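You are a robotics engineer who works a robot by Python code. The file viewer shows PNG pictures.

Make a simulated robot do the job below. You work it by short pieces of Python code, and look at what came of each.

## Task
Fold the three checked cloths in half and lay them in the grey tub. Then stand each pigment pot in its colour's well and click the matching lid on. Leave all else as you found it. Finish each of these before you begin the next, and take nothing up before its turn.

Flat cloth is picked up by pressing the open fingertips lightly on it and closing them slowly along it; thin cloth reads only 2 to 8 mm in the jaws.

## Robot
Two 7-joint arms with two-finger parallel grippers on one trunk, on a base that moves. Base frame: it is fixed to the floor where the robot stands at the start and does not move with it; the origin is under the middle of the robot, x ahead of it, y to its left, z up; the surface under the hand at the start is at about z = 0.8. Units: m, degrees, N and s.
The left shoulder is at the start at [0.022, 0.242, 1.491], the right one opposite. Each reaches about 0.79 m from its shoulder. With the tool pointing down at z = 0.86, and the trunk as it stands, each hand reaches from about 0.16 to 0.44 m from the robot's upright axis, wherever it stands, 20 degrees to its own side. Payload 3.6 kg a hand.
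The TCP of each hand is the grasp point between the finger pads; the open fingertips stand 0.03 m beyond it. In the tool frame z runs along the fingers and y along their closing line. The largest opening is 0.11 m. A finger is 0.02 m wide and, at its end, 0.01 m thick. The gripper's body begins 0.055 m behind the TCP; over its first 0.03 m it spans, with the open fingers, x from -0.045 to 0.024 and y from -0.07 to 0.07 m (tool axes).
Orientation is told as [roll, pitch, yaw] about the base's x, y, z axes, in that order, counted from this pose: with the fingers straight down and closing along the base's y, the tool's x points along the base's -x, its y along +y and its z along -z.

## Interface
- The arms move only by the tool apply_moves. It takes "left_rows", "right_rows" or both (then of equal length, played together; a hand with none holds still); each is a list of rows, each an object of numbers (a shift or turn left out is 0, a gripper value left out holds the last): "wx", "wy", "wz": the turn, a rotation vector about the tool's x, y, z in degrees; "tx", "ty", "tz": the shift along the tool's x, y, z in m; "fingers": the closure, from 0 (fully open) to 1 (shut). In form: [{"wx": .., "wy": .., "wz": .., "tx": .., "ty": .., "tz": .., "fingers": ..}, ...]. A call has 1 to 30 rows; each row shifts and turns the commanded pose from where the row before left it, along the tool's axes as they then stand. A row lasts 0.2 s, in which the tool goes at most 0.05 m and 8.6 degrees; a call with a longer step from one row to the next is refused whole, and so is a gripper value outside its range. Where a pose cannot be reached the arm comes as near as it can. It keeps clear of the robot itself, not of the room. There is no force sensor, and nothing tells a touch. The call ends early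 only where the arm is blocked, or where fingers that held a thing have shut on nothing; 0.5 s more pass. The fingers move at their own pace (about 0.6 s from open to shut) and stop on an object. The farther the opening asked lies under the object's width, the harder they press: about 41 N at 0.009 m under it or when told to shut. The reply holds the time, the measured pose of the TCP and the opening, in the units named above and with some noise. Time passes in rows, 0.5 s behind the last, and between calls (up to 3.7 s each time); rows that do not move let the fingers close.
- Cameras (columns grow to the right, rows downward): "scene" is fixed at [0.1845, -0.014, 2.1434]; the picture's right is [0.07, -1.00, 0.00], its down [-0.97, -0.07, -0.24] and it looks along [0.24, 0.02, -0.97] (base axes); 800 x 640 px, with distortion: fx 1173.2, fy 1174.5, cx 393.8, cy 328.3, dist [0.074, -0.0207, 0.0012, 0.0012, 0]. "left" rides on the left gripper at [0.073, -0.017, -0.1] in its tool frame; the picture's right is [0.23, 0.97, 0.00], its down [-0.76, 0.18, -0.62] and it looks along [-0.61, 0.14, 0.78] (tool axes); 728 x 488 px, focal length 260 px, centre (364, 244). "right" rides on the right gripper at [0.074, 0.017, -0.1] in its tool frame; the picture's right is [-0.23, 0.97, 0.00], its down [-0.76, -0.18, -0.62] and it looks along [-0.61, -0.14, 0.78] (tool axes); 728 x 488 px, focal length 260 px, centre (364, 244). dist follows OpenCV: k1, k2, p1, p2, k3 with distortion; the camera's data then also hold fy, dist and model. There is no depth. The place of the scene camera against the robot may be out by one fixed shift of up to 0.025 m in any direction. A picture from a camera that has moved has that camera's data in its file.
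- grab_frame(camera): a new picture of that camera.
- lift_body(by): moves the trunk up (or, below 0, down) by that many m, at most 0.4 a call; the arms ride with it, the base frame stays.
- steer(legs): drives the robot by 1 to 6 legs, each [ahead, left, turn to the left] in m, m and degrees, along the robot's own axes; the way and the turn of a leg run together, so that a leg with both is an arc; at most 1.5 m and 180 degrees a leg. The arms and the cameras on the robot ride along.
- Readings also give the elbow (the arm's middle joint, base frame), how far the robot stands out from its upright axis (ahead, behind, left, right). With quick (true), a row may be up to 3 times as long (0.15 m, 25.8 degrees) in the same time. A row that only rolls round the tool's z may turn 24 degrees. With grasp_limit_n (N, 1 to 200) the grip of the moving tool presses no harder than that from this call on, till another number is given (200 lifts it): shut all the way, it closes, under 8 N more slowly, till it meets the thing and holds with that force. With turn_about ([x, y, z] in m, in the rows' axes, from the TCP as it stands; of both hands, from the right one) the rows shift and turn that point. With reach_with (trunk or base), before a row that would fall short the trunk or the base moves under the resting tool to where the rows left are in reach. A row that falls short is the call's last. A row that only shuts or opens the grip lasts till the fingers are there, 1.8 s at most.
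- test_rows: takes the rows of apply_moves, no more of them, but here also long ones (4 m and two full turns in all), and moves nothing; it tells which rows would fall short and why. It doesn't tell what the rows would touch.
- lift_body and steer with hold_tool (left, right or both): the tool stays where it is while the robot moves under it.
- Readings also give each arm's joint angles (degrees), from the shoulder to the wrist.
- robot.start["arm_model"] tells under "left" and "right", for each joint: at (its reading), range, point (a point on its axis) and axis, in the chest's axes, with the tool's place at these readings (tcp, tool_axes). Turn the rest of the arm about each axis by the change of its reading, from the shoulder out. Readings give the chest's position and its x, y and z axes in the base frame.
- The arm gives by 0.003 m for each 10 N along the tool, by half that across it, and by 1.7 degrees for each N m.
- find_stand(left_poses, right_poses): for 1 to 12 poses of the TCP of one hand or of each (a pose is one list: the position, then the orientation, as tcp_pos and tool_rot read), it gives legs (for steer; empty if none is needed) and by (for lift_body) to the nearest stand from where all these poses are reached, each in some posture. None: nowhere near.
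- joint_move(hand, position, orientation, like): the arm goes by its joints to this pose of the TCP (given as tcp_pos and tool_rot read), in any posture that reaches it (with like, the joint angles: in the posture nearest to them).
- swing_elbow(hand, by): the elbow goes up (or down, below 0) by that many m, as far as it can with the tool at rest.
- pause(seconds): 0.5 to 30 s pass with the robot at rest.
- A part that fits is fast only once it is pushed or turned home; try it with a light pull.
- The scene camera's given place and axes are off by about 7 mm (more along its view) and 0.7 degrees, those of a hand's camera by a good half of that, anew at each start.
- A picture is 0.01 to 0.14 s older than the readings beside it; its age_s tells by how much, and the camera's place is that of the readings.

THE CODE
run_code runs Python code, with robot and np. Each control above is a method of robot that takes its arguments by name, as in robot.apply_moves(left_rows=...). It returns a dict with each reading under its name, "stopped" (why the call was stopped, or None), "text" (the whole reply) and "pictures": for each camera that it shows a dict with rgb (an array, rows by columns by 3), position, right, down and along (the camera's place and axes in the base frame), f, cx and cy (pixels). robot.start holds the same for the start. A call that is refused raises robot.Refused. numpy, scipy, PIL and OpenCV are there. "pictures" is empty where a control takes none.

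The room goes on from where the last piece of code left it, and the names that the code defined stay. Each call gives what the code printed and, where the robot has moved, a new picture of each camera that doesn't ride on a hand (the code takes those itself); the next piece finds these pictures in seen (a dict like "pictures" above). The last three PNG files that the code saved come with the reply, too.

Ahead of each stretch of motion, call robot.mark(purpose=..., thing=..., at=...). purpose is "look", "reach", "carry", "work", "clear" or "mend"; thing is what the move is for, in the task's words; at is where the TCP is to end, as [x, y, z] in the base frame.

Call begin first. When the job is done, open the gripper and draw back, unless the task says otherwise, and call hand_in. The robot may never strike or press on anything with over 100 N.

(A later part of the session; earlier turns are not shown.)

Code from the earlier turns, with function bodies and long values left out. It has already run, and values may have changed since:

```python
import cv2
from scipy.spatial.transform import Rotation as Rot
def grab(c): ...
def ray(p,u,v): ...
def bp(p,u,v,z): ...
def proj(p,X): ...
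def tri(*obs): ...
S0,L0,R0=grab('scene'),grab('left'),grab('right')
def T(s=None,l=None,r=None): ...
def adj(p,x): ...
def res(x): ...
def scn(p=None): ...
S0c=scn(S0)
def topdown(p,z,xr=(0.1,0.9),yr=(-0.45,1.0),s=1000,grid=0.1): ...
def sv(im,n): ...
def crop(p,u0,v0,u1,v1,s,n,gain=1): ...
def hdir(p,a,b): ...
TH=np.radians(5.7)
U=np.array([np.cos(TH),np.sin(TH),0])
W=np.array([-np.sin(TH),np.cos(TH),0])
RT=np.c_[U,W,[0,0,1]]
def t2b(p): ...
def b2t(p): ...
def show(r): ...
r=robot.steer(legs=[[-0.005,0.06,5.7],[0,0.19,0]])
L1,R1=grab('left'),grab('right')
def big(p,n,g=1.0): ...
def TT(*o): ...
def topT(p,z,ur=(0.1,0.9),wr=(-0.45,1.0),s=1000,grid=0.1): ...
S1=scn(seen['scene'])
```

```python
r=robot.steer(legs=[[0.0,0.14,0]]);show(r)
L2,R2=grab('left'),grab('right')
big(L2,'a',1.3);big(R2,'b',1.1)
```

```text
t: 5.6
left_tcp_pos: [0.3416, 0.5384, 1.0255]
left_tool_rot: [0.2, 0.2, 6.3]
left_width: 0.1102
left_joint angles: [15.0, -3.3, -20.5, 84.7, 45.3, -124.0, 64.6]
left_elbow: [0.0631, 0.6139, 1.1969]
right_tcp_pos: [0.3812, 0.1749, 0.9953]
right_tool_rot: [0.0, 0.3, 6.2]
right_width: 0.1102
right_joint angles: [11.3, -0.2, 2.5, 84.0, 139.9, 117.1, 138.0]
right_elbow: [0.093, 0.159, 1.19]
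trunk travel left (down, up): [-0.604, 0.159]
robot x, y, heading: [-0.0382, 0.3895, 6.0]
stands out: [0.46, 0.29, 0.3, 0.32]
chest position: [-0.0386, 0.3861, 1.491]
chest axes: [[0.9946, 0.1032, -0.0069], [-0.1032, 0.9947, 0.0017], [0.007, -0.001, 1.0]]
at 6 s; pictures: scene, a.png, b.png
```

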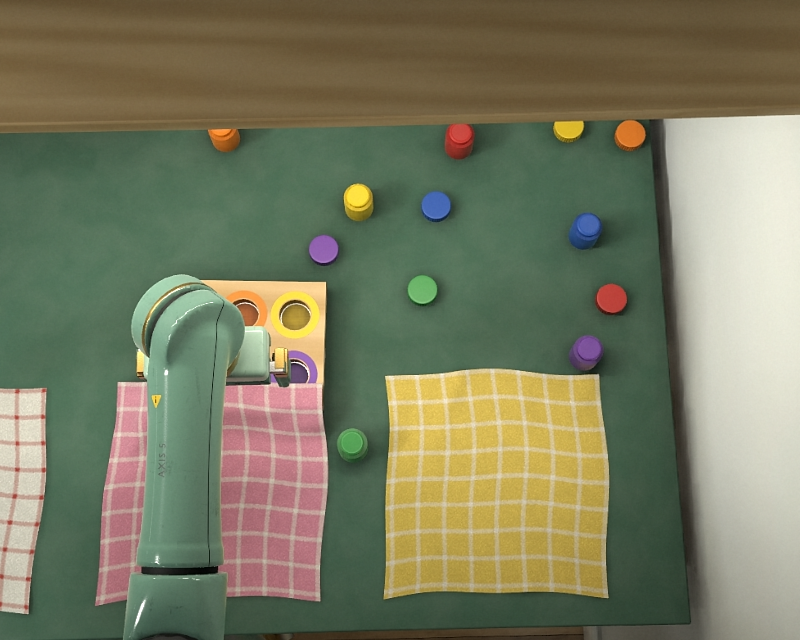

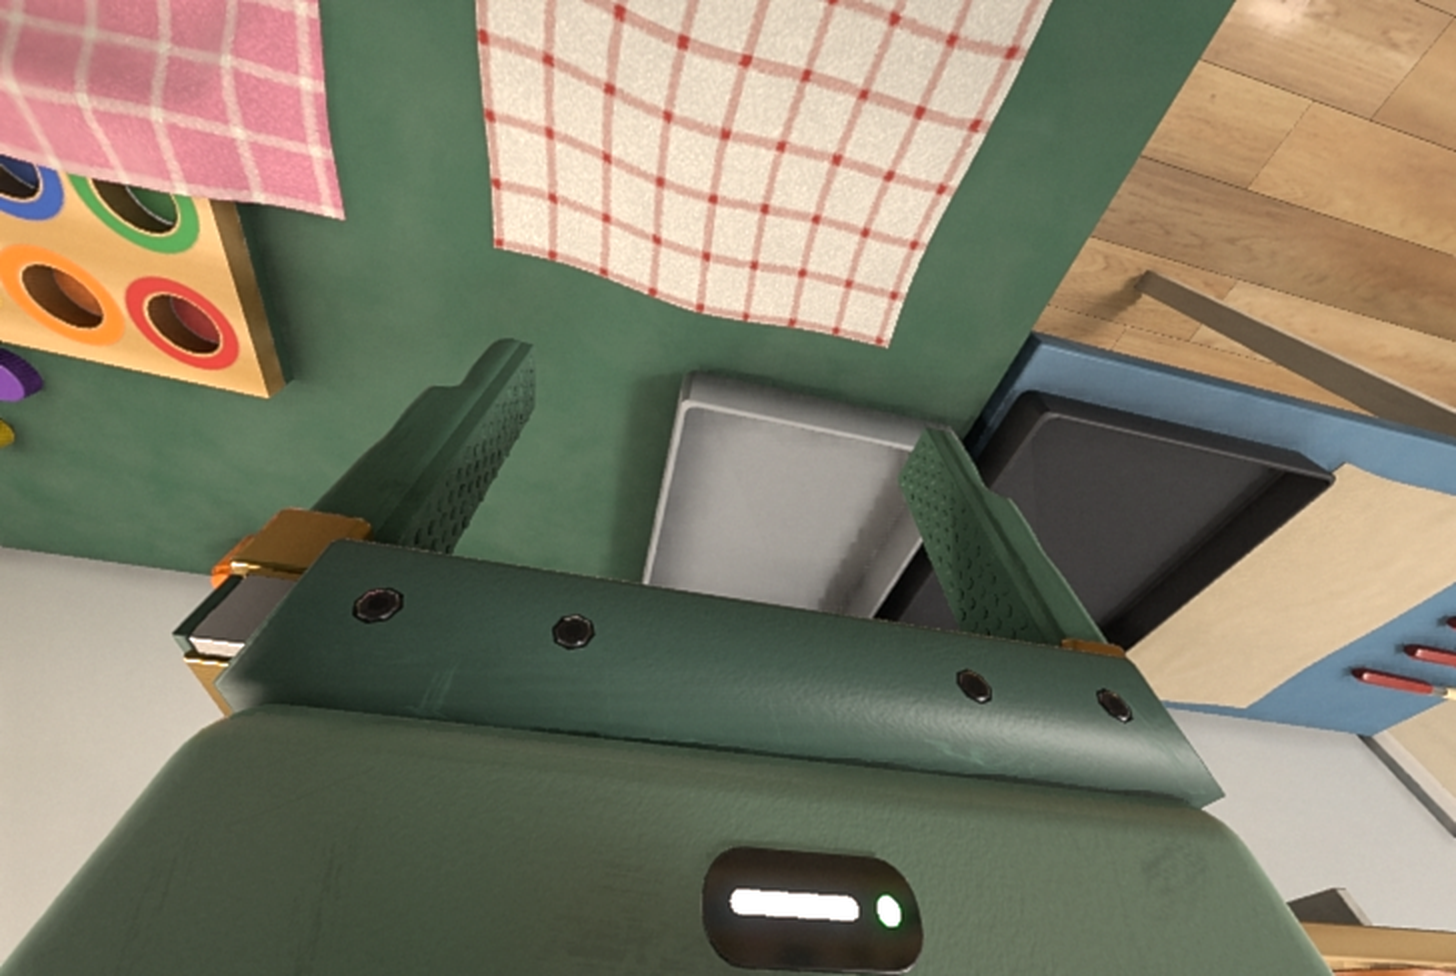

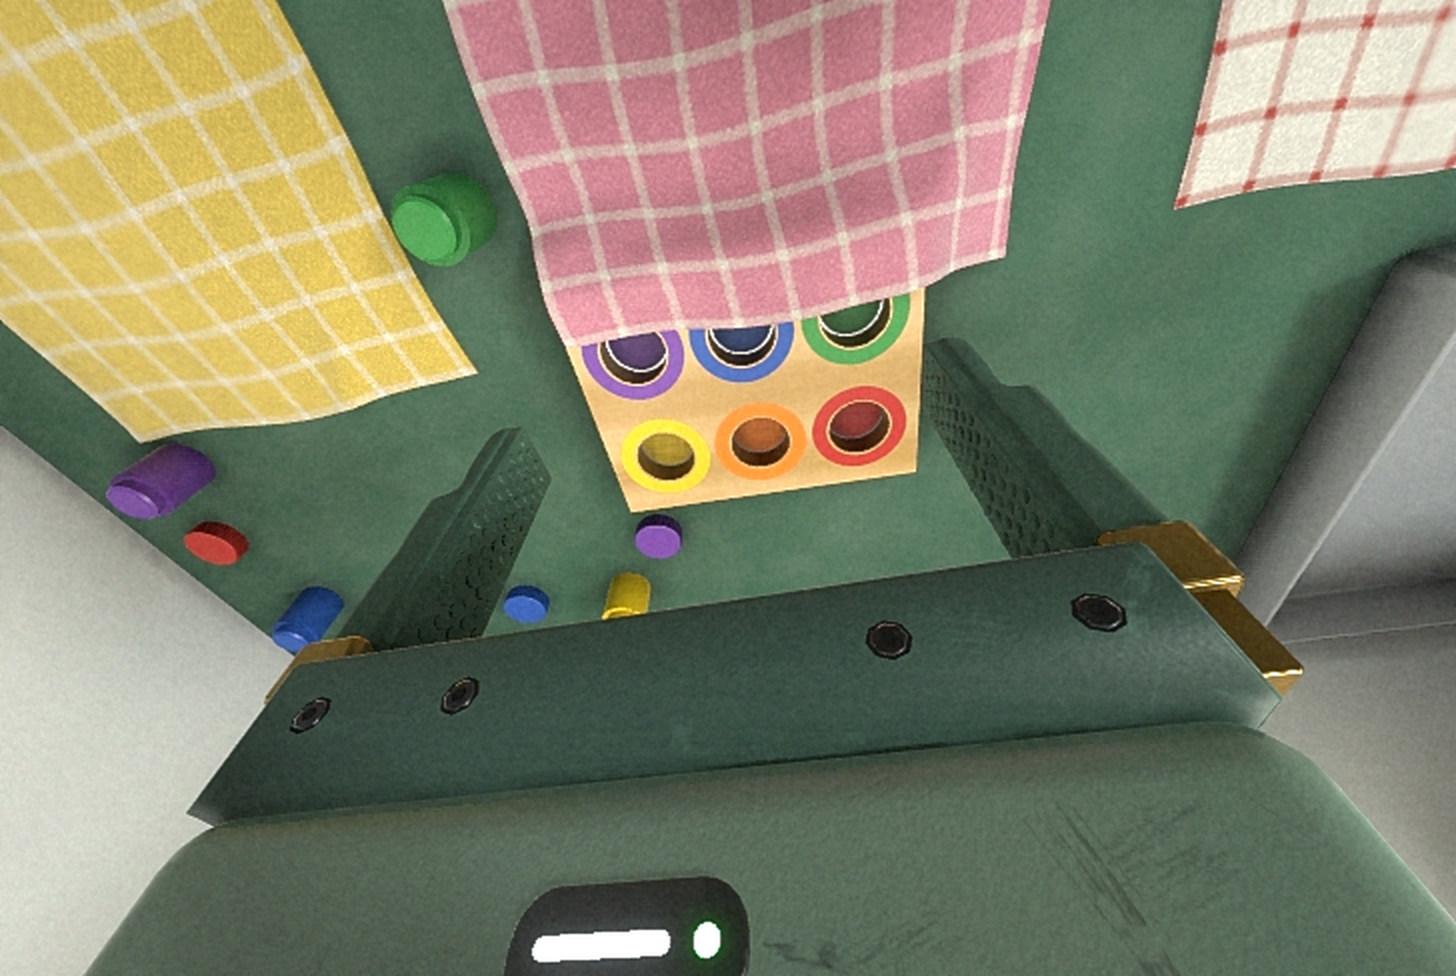

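```python
def hitu(p,u,v,uu,ax=0):
    o,d=ray(p,u,v);o=b2t(o);d=b2t(d);return o+d*(uu-o[ax])/d[ax]
for uu in(0.79,0.805,0.82):
    print(uu,'L0 bracket',hitu(L0,656.7,428,uu),hitu(L0,665,428.3,uu),'L2 bracket',hitu(L2,669,444,uu),hitu(L2,673,444.5,uu),'wall end',hitu(L2,1366/2,735/2,uu),hitu(L1,718,373,uu))
print(TT((L2,1366,735),(L1,1436,745)))
print('cloth corner beige',TT((L2,1248,708),(L1,1336,721)))
print('leg foot',b2t(bp(L2,572,137,0)))
for p,a,b in[(L2,(652,461),(728,466)),(L1,(650,461),(728,466.5))]:
    for q in(a,b):
        print([hitu(p,*q,uu) for uu in(0.55,0.6,0.65,0.7)])
print('white FR',TT((L0,1178,343),(L1,727,301),(L2,494,247),(R2,1174,209)))
print('white FL',TT((L1,1075,389),(L2,888,347)))
print('tub NR top',TT((L0,1340,464),(L1,889,447),(L2,683,404)))
crop(L2,600,400,728,488,10,'a',1.3)
sv(topT(L2,0.795,wr=(0.2,1.2),s=1300),'b')
```

```text
0.79 L0 bracket [0.79  0.639 0.972] [0.79   0.6554 0.9718] L2 bracket [0.79   1.2214 0.9721] [0.79   1.2311 0.9724] wall end [0.79   1.4803 0.7904] [0.79   1.4604 0.7916]
0.805 L0 bracket [0.805  0.6579 0.9669] [0.805  0.6749 0.9668] L2 bracket [0.805  1.245  0.9672] [0.805  1.255  0.9675] wall end [0.805  1.5121 0.7797] [0.805  1.4961 0.7809]
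0.82 L0 bracket [0.82   0.6768 0.9619] [0.82   0.6943 0.9617] L2 bracket [0.82   1.2686 0.9623] [0.82   1.2789 0.9626] wall end [0.82   1.544  0.7689] [0.82   1.5318 0.7702]
(array([0.8599, 1.629 , 0.7401]), array([0.0002, 0.0002]))
cloth corner beige (array([0.7736, 1.2738, 0.7869]), array([0., 0.]))
leg foot [0.4281 1.4108 0.    ]
[array([0.55  , 0.8077, 1.0655]), array([0.6   , 0.8784, 1.0522]), array([0.65  , 0.9491, 1.039 ]), array([0.7   , 1.0198, 1.0257])]
[array([0.55  , 0.8986, 1.0652]), array([0.6   , 0.9892, 1.0518]), array([0.65  , 1.0797, 1.0385]), array([0.7   , 1.1703, 1.0252])]
[array([0.55  , 0.6659, 1.0654]), array([0.6   , 0.7361, 1.0521]), array([0.65  , 0.8063, 1.0388]), array([0.7   , 0.8765, 1.0256])]
[array([0.55  , 0.7584, 1.0653]), array([0.6   , 0.8488, 1.052 ]), array([0.65  , 0.9392, 1.0387]), array([0.7   , 1.0297, 1.0254])]
white FR (array([0.4275, 0.3696, 0.7984]), array([0.0036, 0.0015, 0.0017, 0.0054]))
white FL (array([0.4292, 0.6186, 0.8038]), array([0.0008, 0.0008]))
tub NR top (array([0.4786, 0.4935, 0.8454]), array([0.0017, 0.0018, 0.0013]))
at 6 s; pictures: a.png, b.png
```

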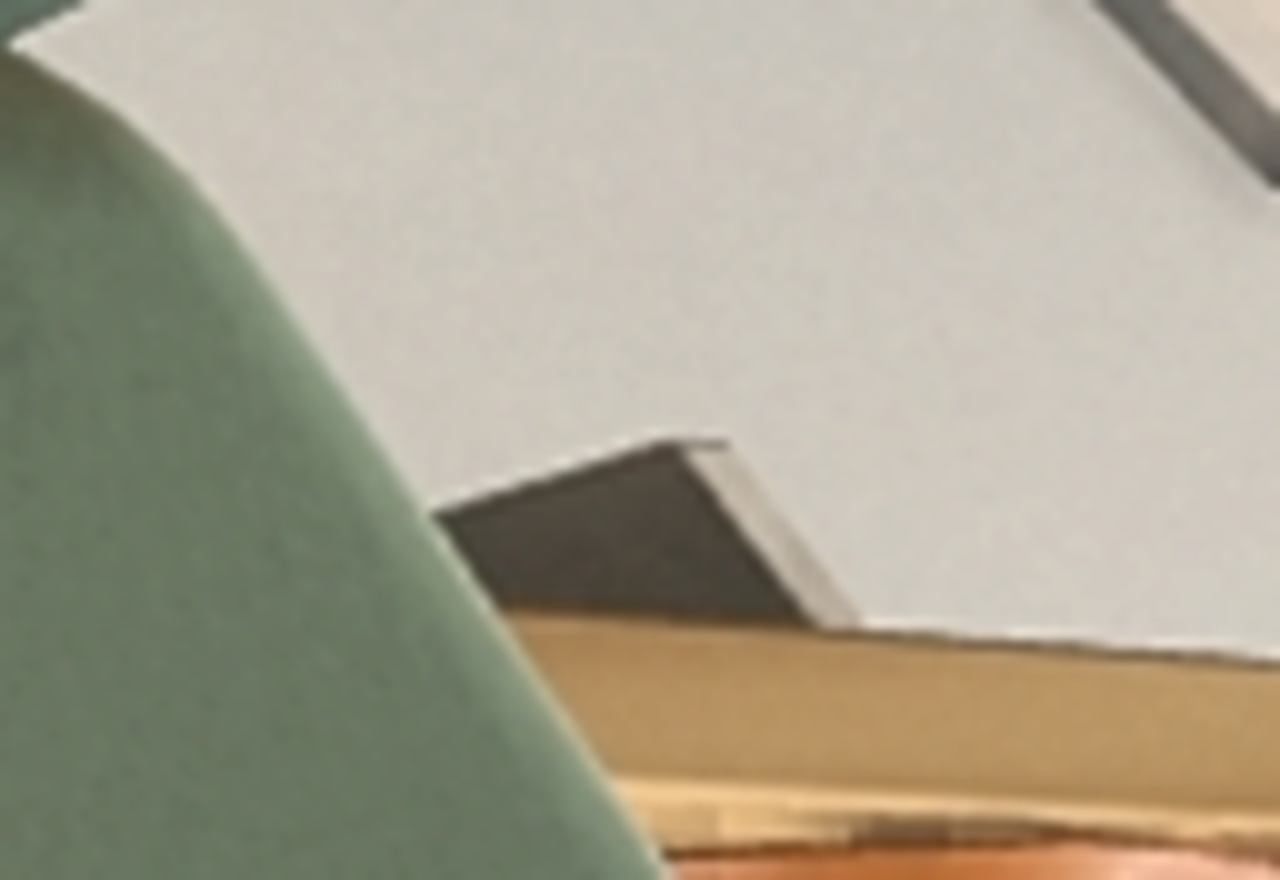

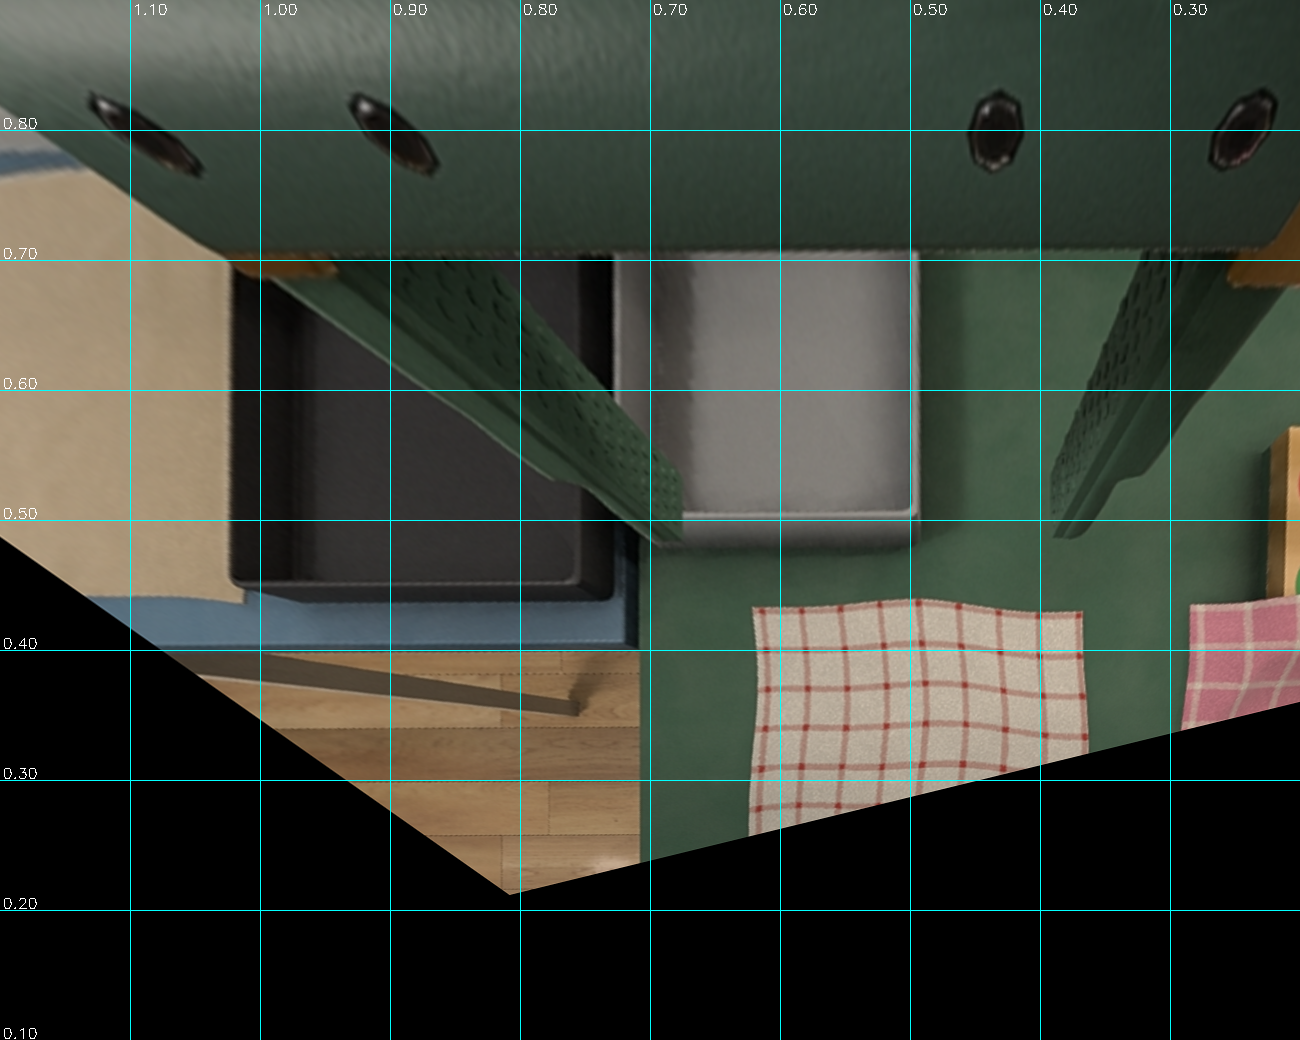

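```python
o,d1=ray(L1,600+590/7,330+932/7);_,d2=ray(L1,728,330+857/7);n=np.cross(d1,U)
print(hdir(L1,(600+590/7,330+932/7),(728,330+857/7))[1])
for dd in(d1,d2):
    n=np.cross(dd,U)
    o2,d=ray(L2,667.5,444.2);t=n@(o-o2)/(n@d);X=b2t(o2+t*d);print('bracket2 front bottom',X,'bracket1',hitu(L0,656.7,428,X[0]))
for uu in(0.55,0.58,0.6,0.62):
    zz=hitu(L2,728,466,uu)[2]
    print(uu,zz,'top',hitu(L2,728,480.5,uu)[2],'end edge',hitu(L0,662.6,478,zz,2),hitu(L0,728,460.3,zz,2))
```

```text
3.006862016006117
bracket2 front bottom [0.695  1.0686 1.0038] bracket1 [0.695  0.5191 1.0038]
bracket2 front bottom [0.6861 1.0545 1.0067] bracket1 [0.6861 0.5078 1.0069]
0.55 1.0651655923755827 top 1.0761269893183738 end edge [0.651  0.4243 1.0652] [0.58   0.4226 1.0652]
0.58 1.0571758378224327 top 1.0695697974502276 end edge [0.6931 0.4722 1.0572] [0.6127 0.4704 1.0572]
0.6 1.0518493347869995 top 1.0651983362047968 end edge [0.7211 0.5042 1.0518] [0.6346 0.5022 1.0518]
0.62 1.0465228317515662 top 1.0608268749593661 end edge [0.7492 0.5362 1.0465] [0.6564 0.534  1.0465]
at 6 s; pictures: none, as the robot has not moved
```

```python
from scipy.spatial.transform import Slerp
from scipy.ndimage import gaussian_filter1d
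R00=np.diag([-1.,1,-1])
def rpy2R(r): return Rot.from_euler('xyz',r,degrees=True).as_matrix()@R00
def R2rpy(R): return Rot.from_matrix(R@R00).as_euler('xyz',degrees=True)
def Rx(a): return Rot.from_euler('x',a,degrees=True).as_matrix()
def Ry(a): return Rot.from_euler('y',a,degrees=True).as_matrix()
def Rz(a): return Rot.from_euler('z',a,degrees=True).as_matrix()
def ori(yaw=0,tilt=0,az=0):
    # table frame: hand spun by yaw, then fingers tilted by tilt towards azimuth az
    return Rz(az)@Ry(-tilt)@Rz(-az)@Rz(yaw)@R00
def reading(n=1):
    rs=[robot.grab_frame(camera='scene') for i in range(n)]
    r=dict(rs[-1])
    for h in('left','right'):
        r[h+'_tcp_pos']=np.mean([q[h+'_tcp_pos'] for q in rs],0)
        r[h+'_tool_rot']=Rot.from_euler('xyz',[q[h+'_tool_rot'] for q in rs],degrees=True).mean().as_euler('xyz',degrees=True)
        r[h+'_width']=np.mean([q[h+'_width'] for q in rs],0)
    return r
def meas(r,h): return b2t(r[h+'_tcp_pos']),RT.T@rpy2R(r[h+'_tool_rot'])
CMD={};FING={'left':0.,'right':0.}
def sync(hs=('left','right')):
    r=reading(4)
    for h in hs: CMD[h]=meas(r,h)
def fo(w): return float(np.clip(1-w/0.11,0,1))
def brief(r):
    for h in('left','right'):
        p,R=meas(r,h)
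        print(h,'p',p,'err mm',np.round((p-CMD[h][0])*1000,1),'rot err %.1f'%np.degrees(Rot.from_matrix(R@CMD[h][1].T).magnitude()),'w %.4f'%r[h+'_width'],'elb',np.round(b2t(r[h+'_elbow']),3),'q',r[h+'_joint angles'])
    x,y,hd=r['robot x, y, heading'];print('t',r['t'],'base',b2t([x,y,0])[:2],'hd %.1f'%(hd-5.7),'chest',b2t(r['chest position']),'pitch %.1f'%np.degrees(np.arcsin(-r['chest axes'][0][2])),'out',r['stands out'])
    if r.get('stopped'): print('STOPPED',r['stopped'])
def plan(paths,v=0.04,wv=7.5,smooth=0.12,ease=1.5):
    # paths: hand -> list of (pos,R,fingers), same count; None keeps the last
    hs=list(paths);K=len(paths[hs[0]]);Wp={}
    for h in hs:
        l=[(CMD[h][0],CMD[h][1],FING[h])]
        for w in paths[h]:
            w=list(w)+[None]*(3-len(w))
            l.append((l[-1][0] if w[0] is None else np.array(w[0],float),l[-1][1] if w[1] is None else w[1],l[-1][2] if w[2] is None else w[2]))
        Wp[h]=l
    vs=np.broadcast_to(v,(K,))
    d=[max(max(np.linalg.norm(Wp[h][i+1][0]-Wp[h][i][0])/vs[i],np.degrees(Rot.from_matrix(Wp[h][i].__getitem__(1).T@Wp[h][i+1][1]).magnitude())/wv,abs(Wp[h][i+1][2]-Wp[h][i][2])/0.3,1e-3) for h in hs) for i in range(K)]
    s=np.r_[0,np.cumsum(d)];Ltot=s[-1];e=min(ease,Ltot);N=max(1,int(np.ceil(Ltot+e-1e-6)))
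    tt=np.linspace(0,N,N*40+1);vel=np.clip(np.minimum(tt,N-tt)/max(e,1e-6),1e-6,1);sp=np.r_[0,np.cumsum((vel[1:]+vel[:-1])/2)];sp=sp/sp[-1]*Ltot
    sq=sp[40::40];out={}
    M=600;sd=np.linspace(0,Ltot,M)
    for h in hs:
        P=np.array([w[0] for w in Wp[h]]);Pd=np.c_[[np.interp(sd,s,P[:,k]) for k in range(3)]].T
        if smooth and K>1:
            sg=min(0.7,smooth*Ltot)/Ltot*M;ext=np.r_[2*Pd[0]-Pd[:0:-1],Pd,2*Pd[-1]-Pd[-2::-1]];Pd=gaussian_filter1d(ext,sg,axis=0)[M-1:2*M-1]
        Pq=np.c_[[np.interp(sq,sd,Pd[:,k]) for k in range(3)]].T;Pq[-1]=P[-1]
        Rq=Slerp(s,Rot.from_matrix([w[1] for w in Wp[h]]))(np.clip(sq,0,Ltot)).as_matrix()
        Fq=np.interp(sq,s,[w[2] for w in Wp[h]]);out[h]=list(zip(Pq,Rq,Fq))
    return out
def torows(seq,h,start=None):
    p,R=start or CMD[h];rows=[];f0=FING[h]
    for p2,R2_,f in seq:
        t=R.T@(p2-p);w=np.degrees(Rot.from_matrix(R.T@R2_).as_rotvec())
        row=dict(tx=t[0],ty=t[1],tz=t[2],wx=w[0],wy=w[1],wz=w[2]);row={k:float(x) for k,x in row.items()}
        if abs(f-f0)>1e-6: row['fingers']=float(np.clip(f,0,1));f0=f
        rows.append(row);p,R=p2,R2_
    return rows
def test(pl):
    n=len(next(iter(pl.values())));idx=list(range(n)) if n<=30 else list(np.linspace(0,n-1,30).round().astype(int))
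    t=robot.test_rows(**{h+'_rows':torows([pl[h][i] for i in idx],h) for h in pl})['text'];return t
def run(pl,check=True,quiet=False,**kw):
    n=len(next(iter(pl.values())))
    if check:
        t=test(pl)
        if 'every row is in reach' not in t or 'fall short' in t: raise RuntimeError(t)
    for i in range(0,n,30):
        r=robot.apply_moves(**{h+'_rows':torows(pl[h][i:i+30],h) for h in pl},**kw)
        for h in pl: q=pl[h][min(i+29,n-1)];CMD[h]=(q[0],q[1]);FING[h]=q[2]
        if r.get('stopped'): brief(r);print(r['text']);raise RuntimeError(r['stopped'])
    if not quiet: brief(r)
    return r
def go(v=0.04,wv=7.5,smooth=0.12,ease=1.5,check=True,quiet=False,kw={},**paths): return run(plan(paths,v,wv,smooth,ease),check,quiet,**kw)
def mark(purpose,thing,p): robot.mark(purpose=purpose,thing=thing,at=[float(x) for x in t2b(p)])
sync();print(CMD)
OL,OR=ori(-90),ori(90)
pl=plan({'left':[([0.305,0.58,1.02],OL,fo(0.05))],'right':[([0.303,0.405,1.02],OR,fo(0.05))]});print(len(pl['left']),test(pl))
mark('reach','white checked cloth',[0.305,0.58,0.83])
r=run(pl)
L3,R3=grab('left'),grab('right');big(L3,'a',1.2);big(R3,'b',1.1)
```

```text
Traceback (most recent call last):
  File "code14", line 80, in <module>
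    sync();print(CMD)
    ~~~~^^
  File "code14", line 24, in sync
    r=reading(4)
  File "code14", line 17, in reading
    r[h+'_tcp_pos']=np.mean([q[h+'_tcp_pos'] for q in rs],0)
                             ~^^^^^^^^^^^^^^
KeyError: 'left_tcp_pos'
at 6 s; pictures: none, as the robot has not moved
```

```python
print(L2['r'])
def sync(r,hs=('left','right')):
    for h in hs: CMD[h]=meas(r,h)
sync(r);print(CMD)
OL,OR=ori(-90),ori(90)
pl=plan({'left':[([0.305,0.58,1.02],OL,fo(0.05))],'right':[([0.303,0.405,1.02],OR,fo(0.05))]});print(len(pl['left']),test(pl))
mark('reach','white checked cloth',[0.305,0.58,0.83])
r=run(pl)
L3,R3=grab('left'),grab('right');big(L3,'a',1.2);big(R3,'b',1.1)
```

```text
{'stopped': None, 'taken': ''}
{'left': (array([0.3934, 0.5018, 1.0255]), array([[-0.9999, -0.0105, -0.0035],
       [-0.0105,  0.9999,  0.0035],
       [ 0.0035,  0.0035, -1.    ]])), 'right': (array([0.3967, 0.1362, 0.9953]), array([[-0.9999, -0.0087, -0.0052],
       [-0.0087,  1.    , -0.    ],
       [ 0.0052,  0.    , -1.    ]]))}
14 every row is in reach
left p [0.3047 0.5816 1.0196] err mm [-0.3  1.6 -0.4] rot err 0.3 w 0.0490 elb [0.072 0.756 1.209] q [6.7, 26.5, -36.2, 107.1, 64.3, -117.2, -11.4]
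right p [0.303  0.4063 1.0203] err mm [-0.   1.3  0.3] rot err 0.2 w 0.0510 elb [0.105 0.196 1.193] q [12.5, -4.9, -46.3, 87.2, 142.5, 123.3, 94.6]
t 9.3 base [0.0007 0.3912] hd 0.3 chest [-0.      0.3903  1.4911] pitch 0.4 out [0.36, 0.29, 0.44, 0.3]
at 9 s; pictures: scene, a.png, b.png
```

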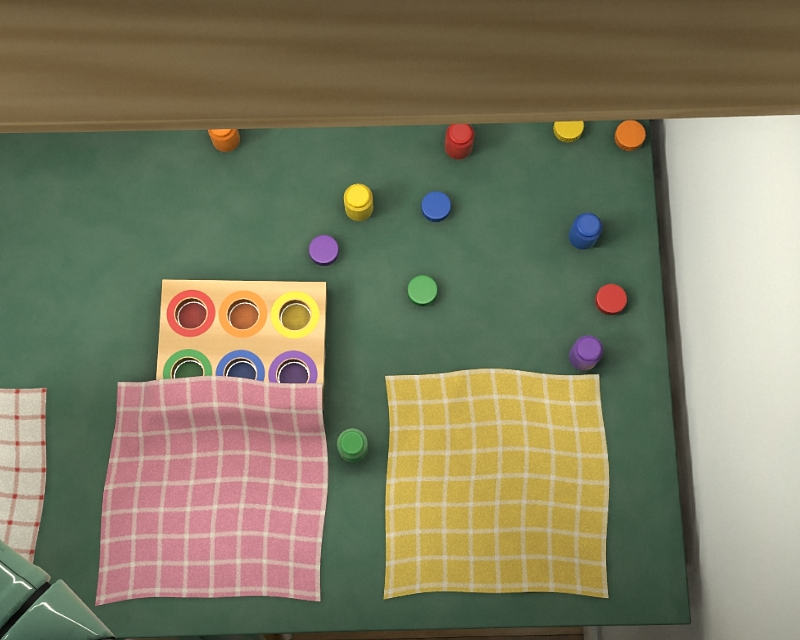

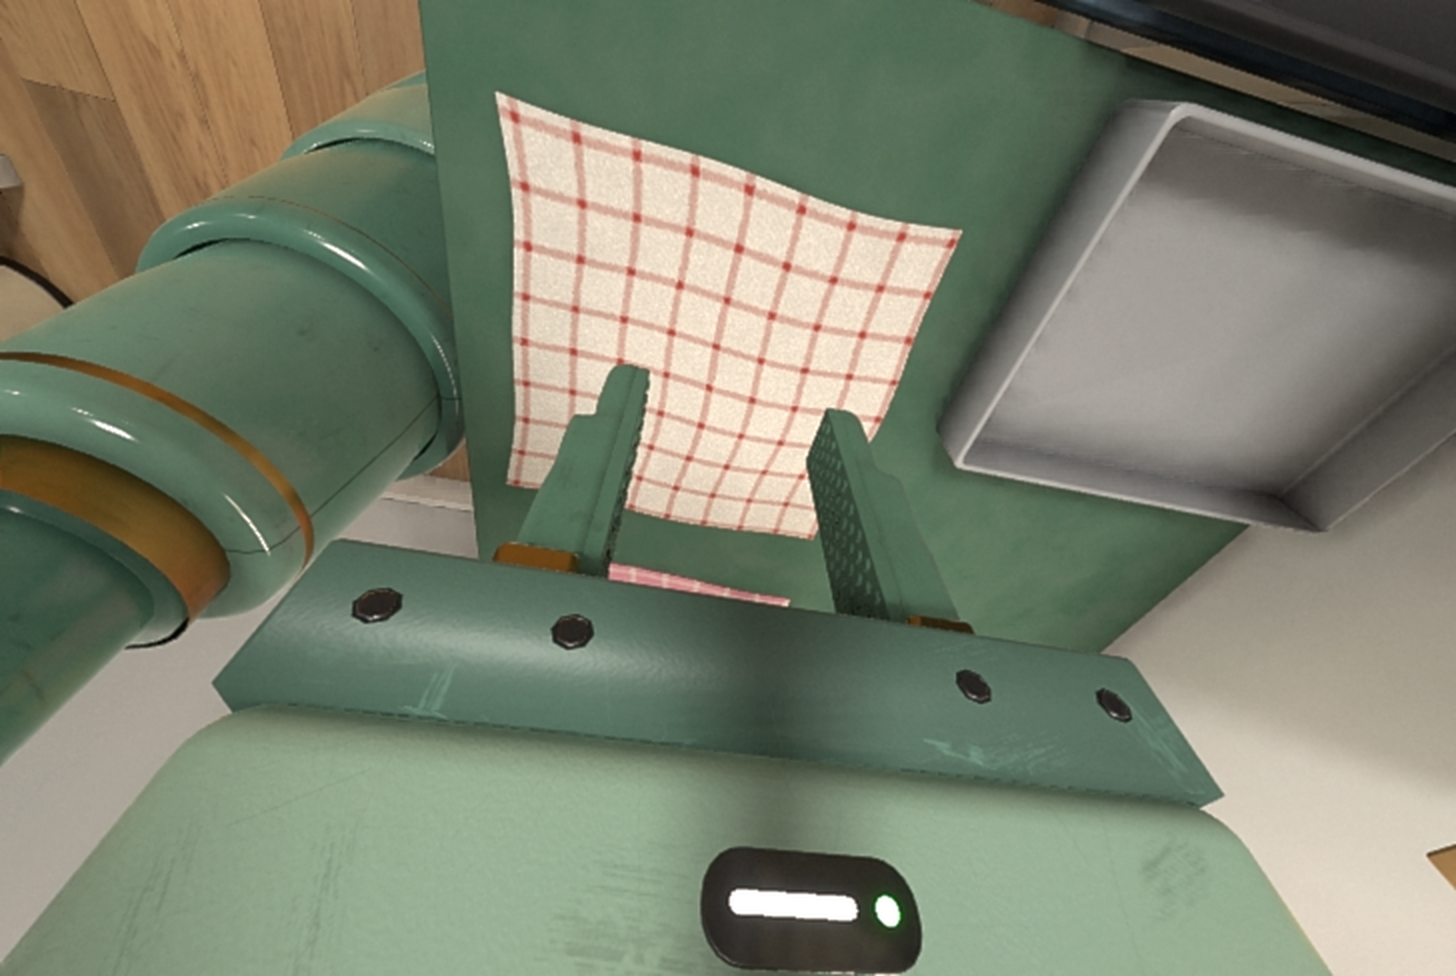

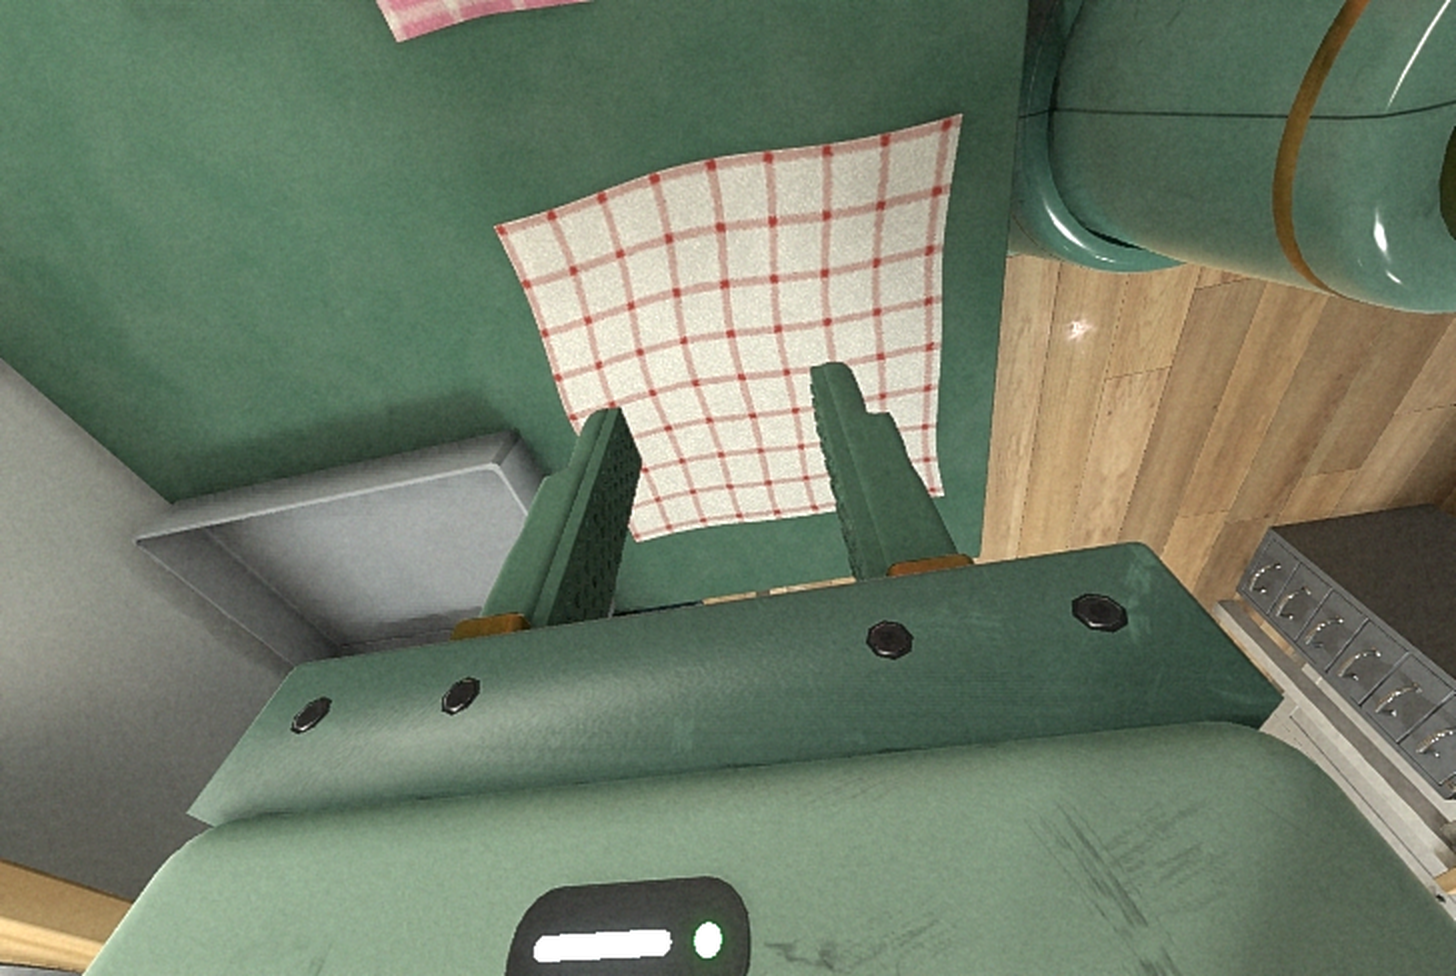

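```python
S3=scn(seen['scene'])
for n,a,b in[('NL',(496,92),(942,495)),('FL',(961,230),(637,541)),('FR',(813,539),(495,225)),('NR',(507,485),(962,114)),('tub NR top',(958,464),(498,464)),('tub FR top',(1322,531),(136,542))]:
    print(n,TT((L3,*a),(R3,*b)))
for uu in(0.55,0.58,0.6,0.62,0.65):
    print(uu,hitu(L2,728,466,uu)[2],'L3 corner',hitu(L3,714,427.5,uu),'R3 edge',hitu(R3,0,430,uu),hitu(R3,63,450,uu))
for z in(0.835,0.84,0.845): print(z,[b2t(bp(L3,u/2,v/2,z)) for u,v in[(958,464),(1183,104),(1322,531),(1456,190)]],b2t(bp(L0,631,351.5,z)))
sv(np.hstack([topT(L3,0.797,ur=(0.1,0.85),wr=(0.3,0.75),s=1500,grid=0.05),topT(R3,0.797,ur=(0.1,0.85),wr=(0.3,0.75),s=1500,grid=0.05)]),'a')
```

```text
NL (array([0.1811, 0.6224, 0.8031]), array([0.0002, 0.0002]))
FL (array([0.4325, 0.6167, 0.8016]), array([0.0003, 0.0003]))
FR (array([0.4297, 0.3662, 0.7993]), array([0.0005, 0.0005]))
NR (array([0.1772, 0.3731, 0.804 ]), array([0.0006, 0.0006]))
tub NR top (array([0.4804, 0.4926, 0.8434]), array([0.001, 0.001]))
tub FR top (array([0.7758, 0.4955, 0.8433]), array([0.0011, 0.0011]))
0.55 1.0651655923755827 L3 corner [0.55   0.5142 1.0646] R3 edge [0.55   0.4672 1.0664] [0.55   0.5097 1.0666]
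0.58 1.0571758378224327 L3 corner [0.58   0.4982 1.0583] R3 edge [0.58   0.4823 1.0602] [0.58   0.5297 1.0605]
0.6 1.0518493347869995 L3 corner [0.6    0.4875 1.0541] R3 edge [0.6    0.4925 1.0561] [0.6    0.543  1.0564]
0.62 1.0465228317515662 L3 corner [0.62   0.4768 1.0498] R3 edge [0.62   0.5026 1.052 ] [0.62   0.5563 1.0523]
0.65 1.0385330771984163 L3 corner [0.65   0.4607 1.0435] R3 edge [0.65   0.5178 1.0458] [0.65   0.5763 1.0462]
0.835 [array([0.4876, 0.4873, 0.835 ]), array([0.4875, 0.6893, 0.835 ]), array([0.7883, 0.4912, 0.835 ]), array([0.6422, 0.6905, 0.835 ])] [0.7747 0.6991 0.835 ]
0.84 [array([0.4841, 0.4903, 0.84  ]), array([0.484 , 0.6887, 0.84  ]), array([0.7795, 0.4941, 0.84  ]), array([0.6359, 0.6898, 0.84  ])] [0.767  0.6881 0.84  ]
0.845 [array([0.4806, 0.4932, 0.845 ]), array([0.4805, 0.6881, 0.845 ]), array([0.7707, 0.4969, 0.845 ]), array([0.6297, 0.6892, 0.845 ])] [0.7594 0.6771 0.845 ]
at 9 s; pictures: a.png
```

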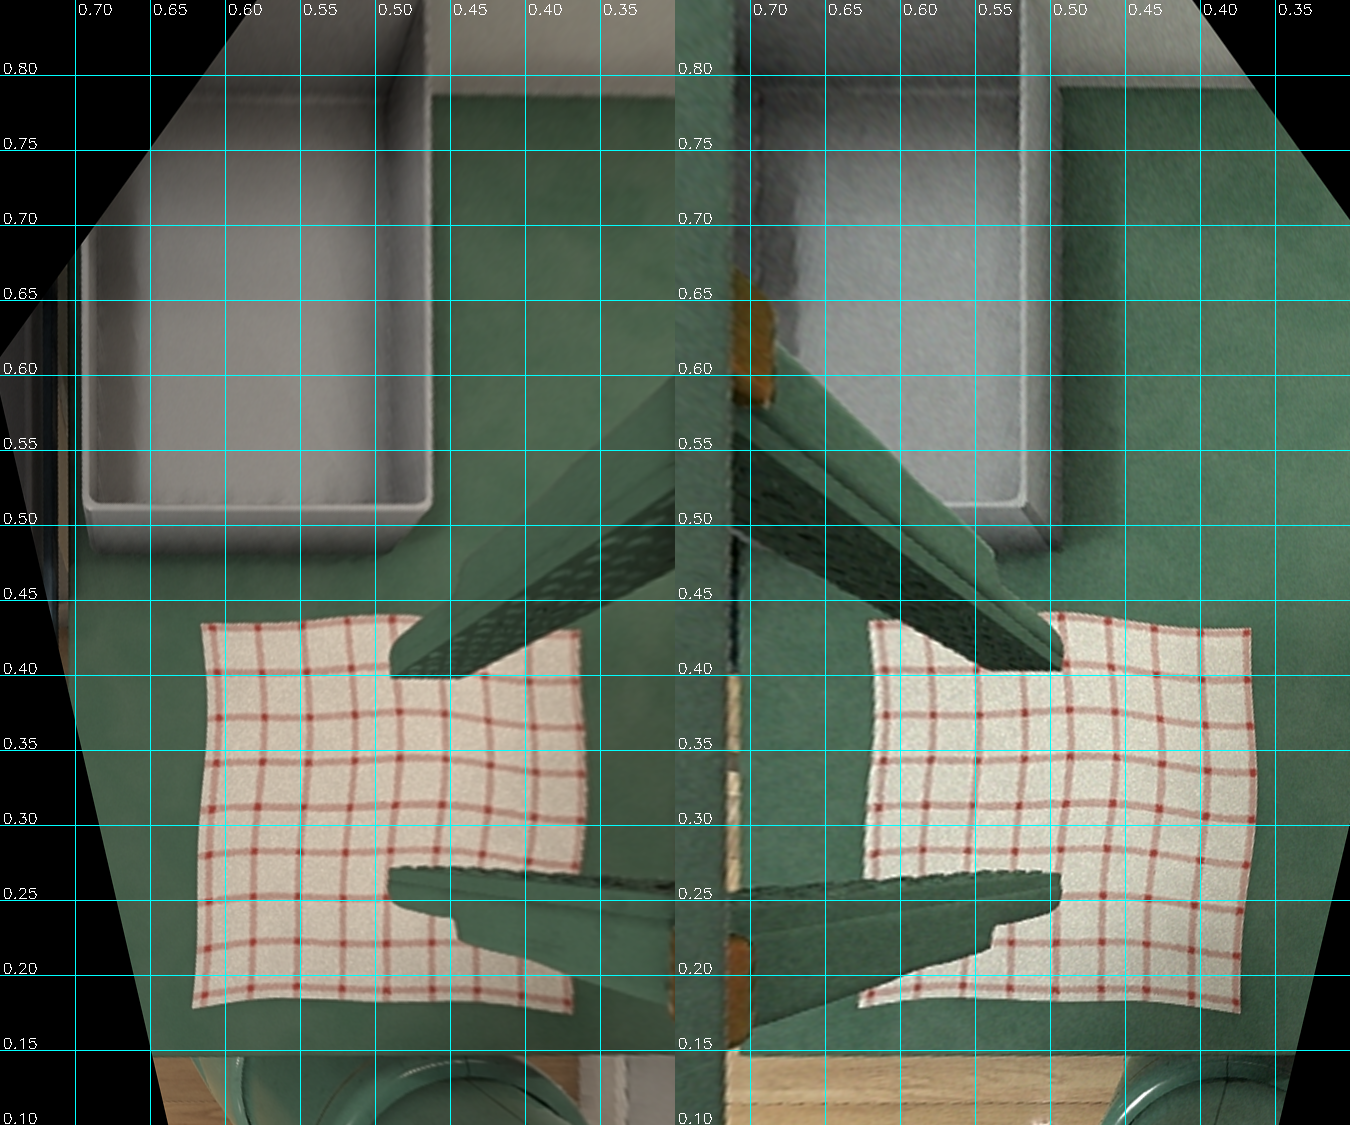

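```python
def shift_cmd(r,hs=('left','right')):
    sync(r,hs)
r=robot.lift_body(by=-0.15);sync(r);brief(r)
L4,R4=grab('left'),grab('right')
r=go(left=[([0.3085,0.58,0.836],OL)],right=[([0.305,0.405,0.836],OR)],v=0.02)
L5,R5=grab('left'),grab('right');big(L5,'a',1.2);big(R5,'b',1.1)
```

```text
left p [0.305  0.5817 0.8706] err mm [0. 0. 0.] rot err 0.0 w 0.0490 elb [0.123 0.804 1.094] q [19.3, 37.5, -54.2, 109.6, 69.3, -107.0, -2.1]
right p [0.3022 0.4071 0.8704] err mm [0. 0. 0.] rot err 0.0 w 0.0510 elb [0.11  0.192 1.039] q [13.1, -4.1, -47.7, 90.0, 141.3, 124.6, 95.2]
t 11.6 base [0.0006 0.3911] hd 0.3 chest [0.013  0.3901 1.3403] pitch 2.6 out [0.36, 0.29, 0.49, 0.3]
left p [0.3083 0.58   0.8352] err mm [-0.2  0.  -0.8] rot err 0.2 w 0.0490 elb [0.12  0.792 1.085] q [18.1, 35.0, -55.2, 102.6, 63.2, -99.7, -7.7]
right p [0.3057 0.405  0.8357] err mm [ 0.7  0.  -0.3] rot err 0.2 w 0.0510 elb [0.108 0.193 1.039] q [12.7, -4.3, -46.8, 83.2, 147.0, 114.0, 99.8]
t 12.9 base [0.0007 0.3912] hd 0.3 chest [0.0133 0.3903 1.3404] pitch 2.6 out [0.37, 0.29, 0.48, 0.3]
at 13 s; pictures: scene, a.png, b.png
```

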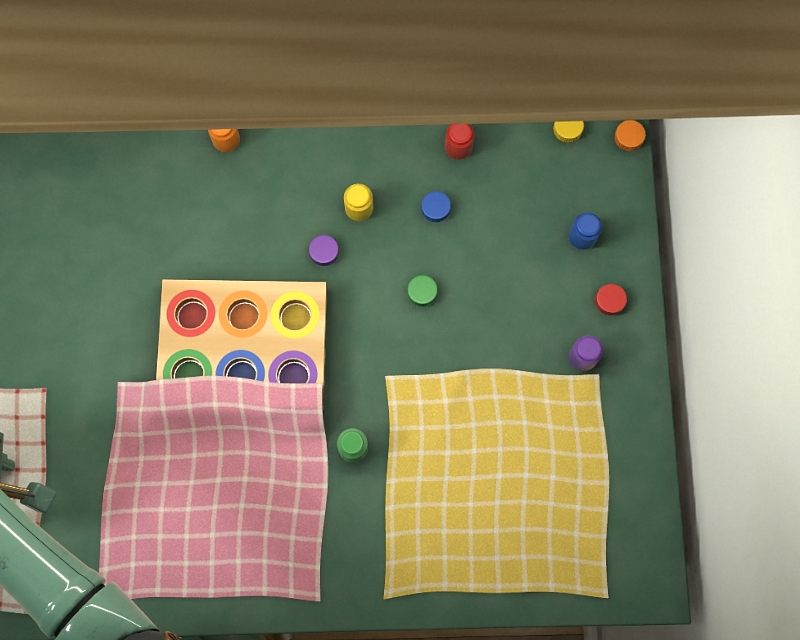

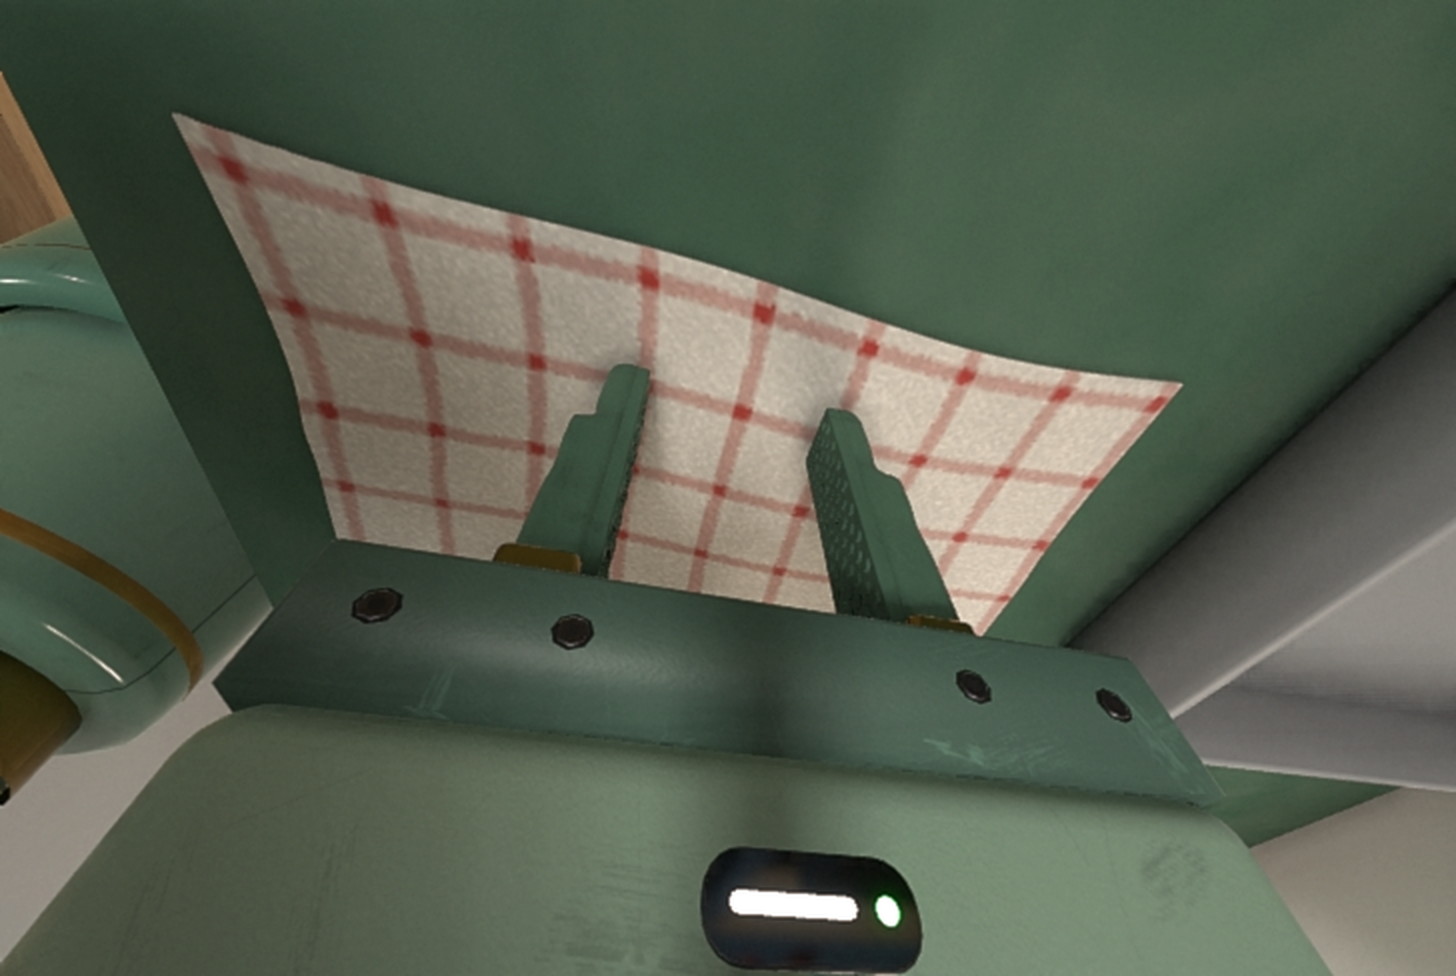

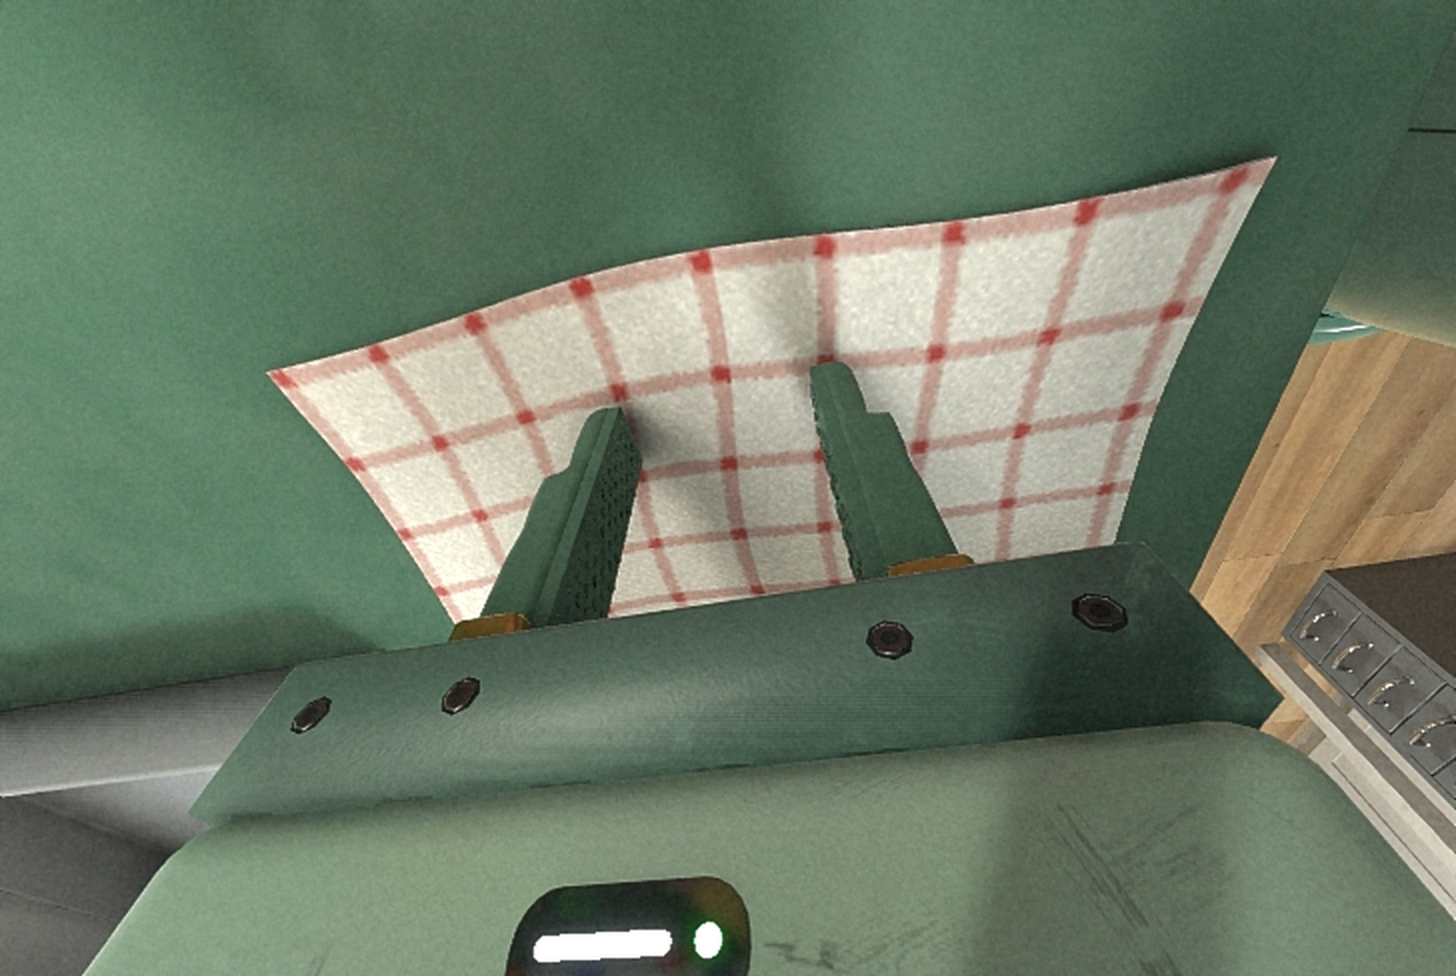

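```python
def dots(p):
    im=cv2.GaussianBlur(p['rgb'],(0,0),0.8).astype(float);s=(im[...,0]-im[...,1])/(im[...,0]+10)
    from scipy.ndimage import maximum_filter
    m=(s==maximum_filter(s,7))&(s>0.42)&(im[...,0]>90)&(abs(im[...,1]-im[...,2])<20);out=[]
    for v,u in zip(*np.nonzero(m)):
        if 4<u<723 and 4<v<483:
            w_=np.clip(s[v-4:v+5,u-4:u+5]-0.8*s[v,u],0,None);yy,xx=np.mgrid[-4:5,-4:5];out.append((u+(w_*xx).sum()/w_.sum(),v+(w_*yy).sum()/w_.sum()))
    return np.array(out)
for A,B in[(L3,L5),(R3,R5),(L5,R5)]:
    a,b=dots(A),dots(B);Pa=np.array([bp(A,*q,0.801) for q in a]);zs=[]
    for q in b:
        Pb=bp(B,*q,0.801);d=np.linalg.norm(Pa-Pb,axis=1);i=d.argmin()
        if d[i]<0.01:
            X,e=tri((A,*a[i]),(B,*q));zs.append(np.r_[b2t(X),e[0]])
    zs=np.array(zs);print(len(zs),np.median(zs,0),zs[:,2].std())
def ftip(p,h,obs):
    A=np.zeros((3,3));b=np.zeros(3);pp,R=meas(r,h)
    for u,v,y in obs:
        o,d=ray(p,u/2,v/2);o=R.T@(b2t(o)-pp)-[0,y,0];d=R.T@b2t(d);M=np.eye(3)-np.outer(d,d);A+=M;b+=M@o
    return np.linalg.solve(A,b)
print(ftip(L5,'left',[(531,344,-0.055),(926,431,0.055),(649,370,-0.0245),(827,409,0.0245)]))
print(ftip(R5,'right',[(523,429,-0.055),(924,344,0.055),(620,408,-0.0255),(811,366,0.0255)]))
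```

```text
25 [0.3118 0.6053 0.8055 0.0004] 0.002299254261533769
30 [0.2938 0.4017 0.8015 0.0003] 0.0019476900276164954
numpy/_core/fromnumeric.py:3860: RuntimeWarning: Mean of empty slice.
  return _methods._mean(a, axis=axis, dtype=dtype,
numpy/_core/_methods.py:144: RuntimeWarning: invalid value encountered in scalar divide
  ret = ret.dtype.type(ret / rcount)
Traceback (most recent call last):
  File "code18", line 16, in <module>
    zs=np.array(zs);print(len(zs),np.median(zs,0),zs[:,2].std())
                                                  ~~^^^^^
IndexError: too many indices for array: array is 1-dimensional, but 2 were indexed
at 13 s; pictures: none, as the robot has not moved
```

```python
def ftip(p,h,obs):
    A=np.zeros((3,3));b=np.zeros(3);pp,R=meas(r,h)
    for u,v,y in obs:
        o,d=ray(p,u/2,v/2);o=R.T@(b2t(o)-pp)-[0,y,0];d=R.T@b2t(d);M=np.eye(3)-np.outer(d,d);A+=M;b+=M@o
    return np.linalg.solve(A,b)
print(ftip(L5,'left',[(531,344,-0.055),(926,431,0.055),(649,370,-0.0245),(827,409,0.0245)]))
print(ftip(R5,'right',[(523,429,-0.055),(924,344,0.055),(620,408,-0.0255),(811,366,0.0255)]))
```

```text
[0.0089 0.0011 0.0254]
[ 0.0113 -0.0013  0.0237]
at 13 s; pictures: none, as the robot has not moved
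```

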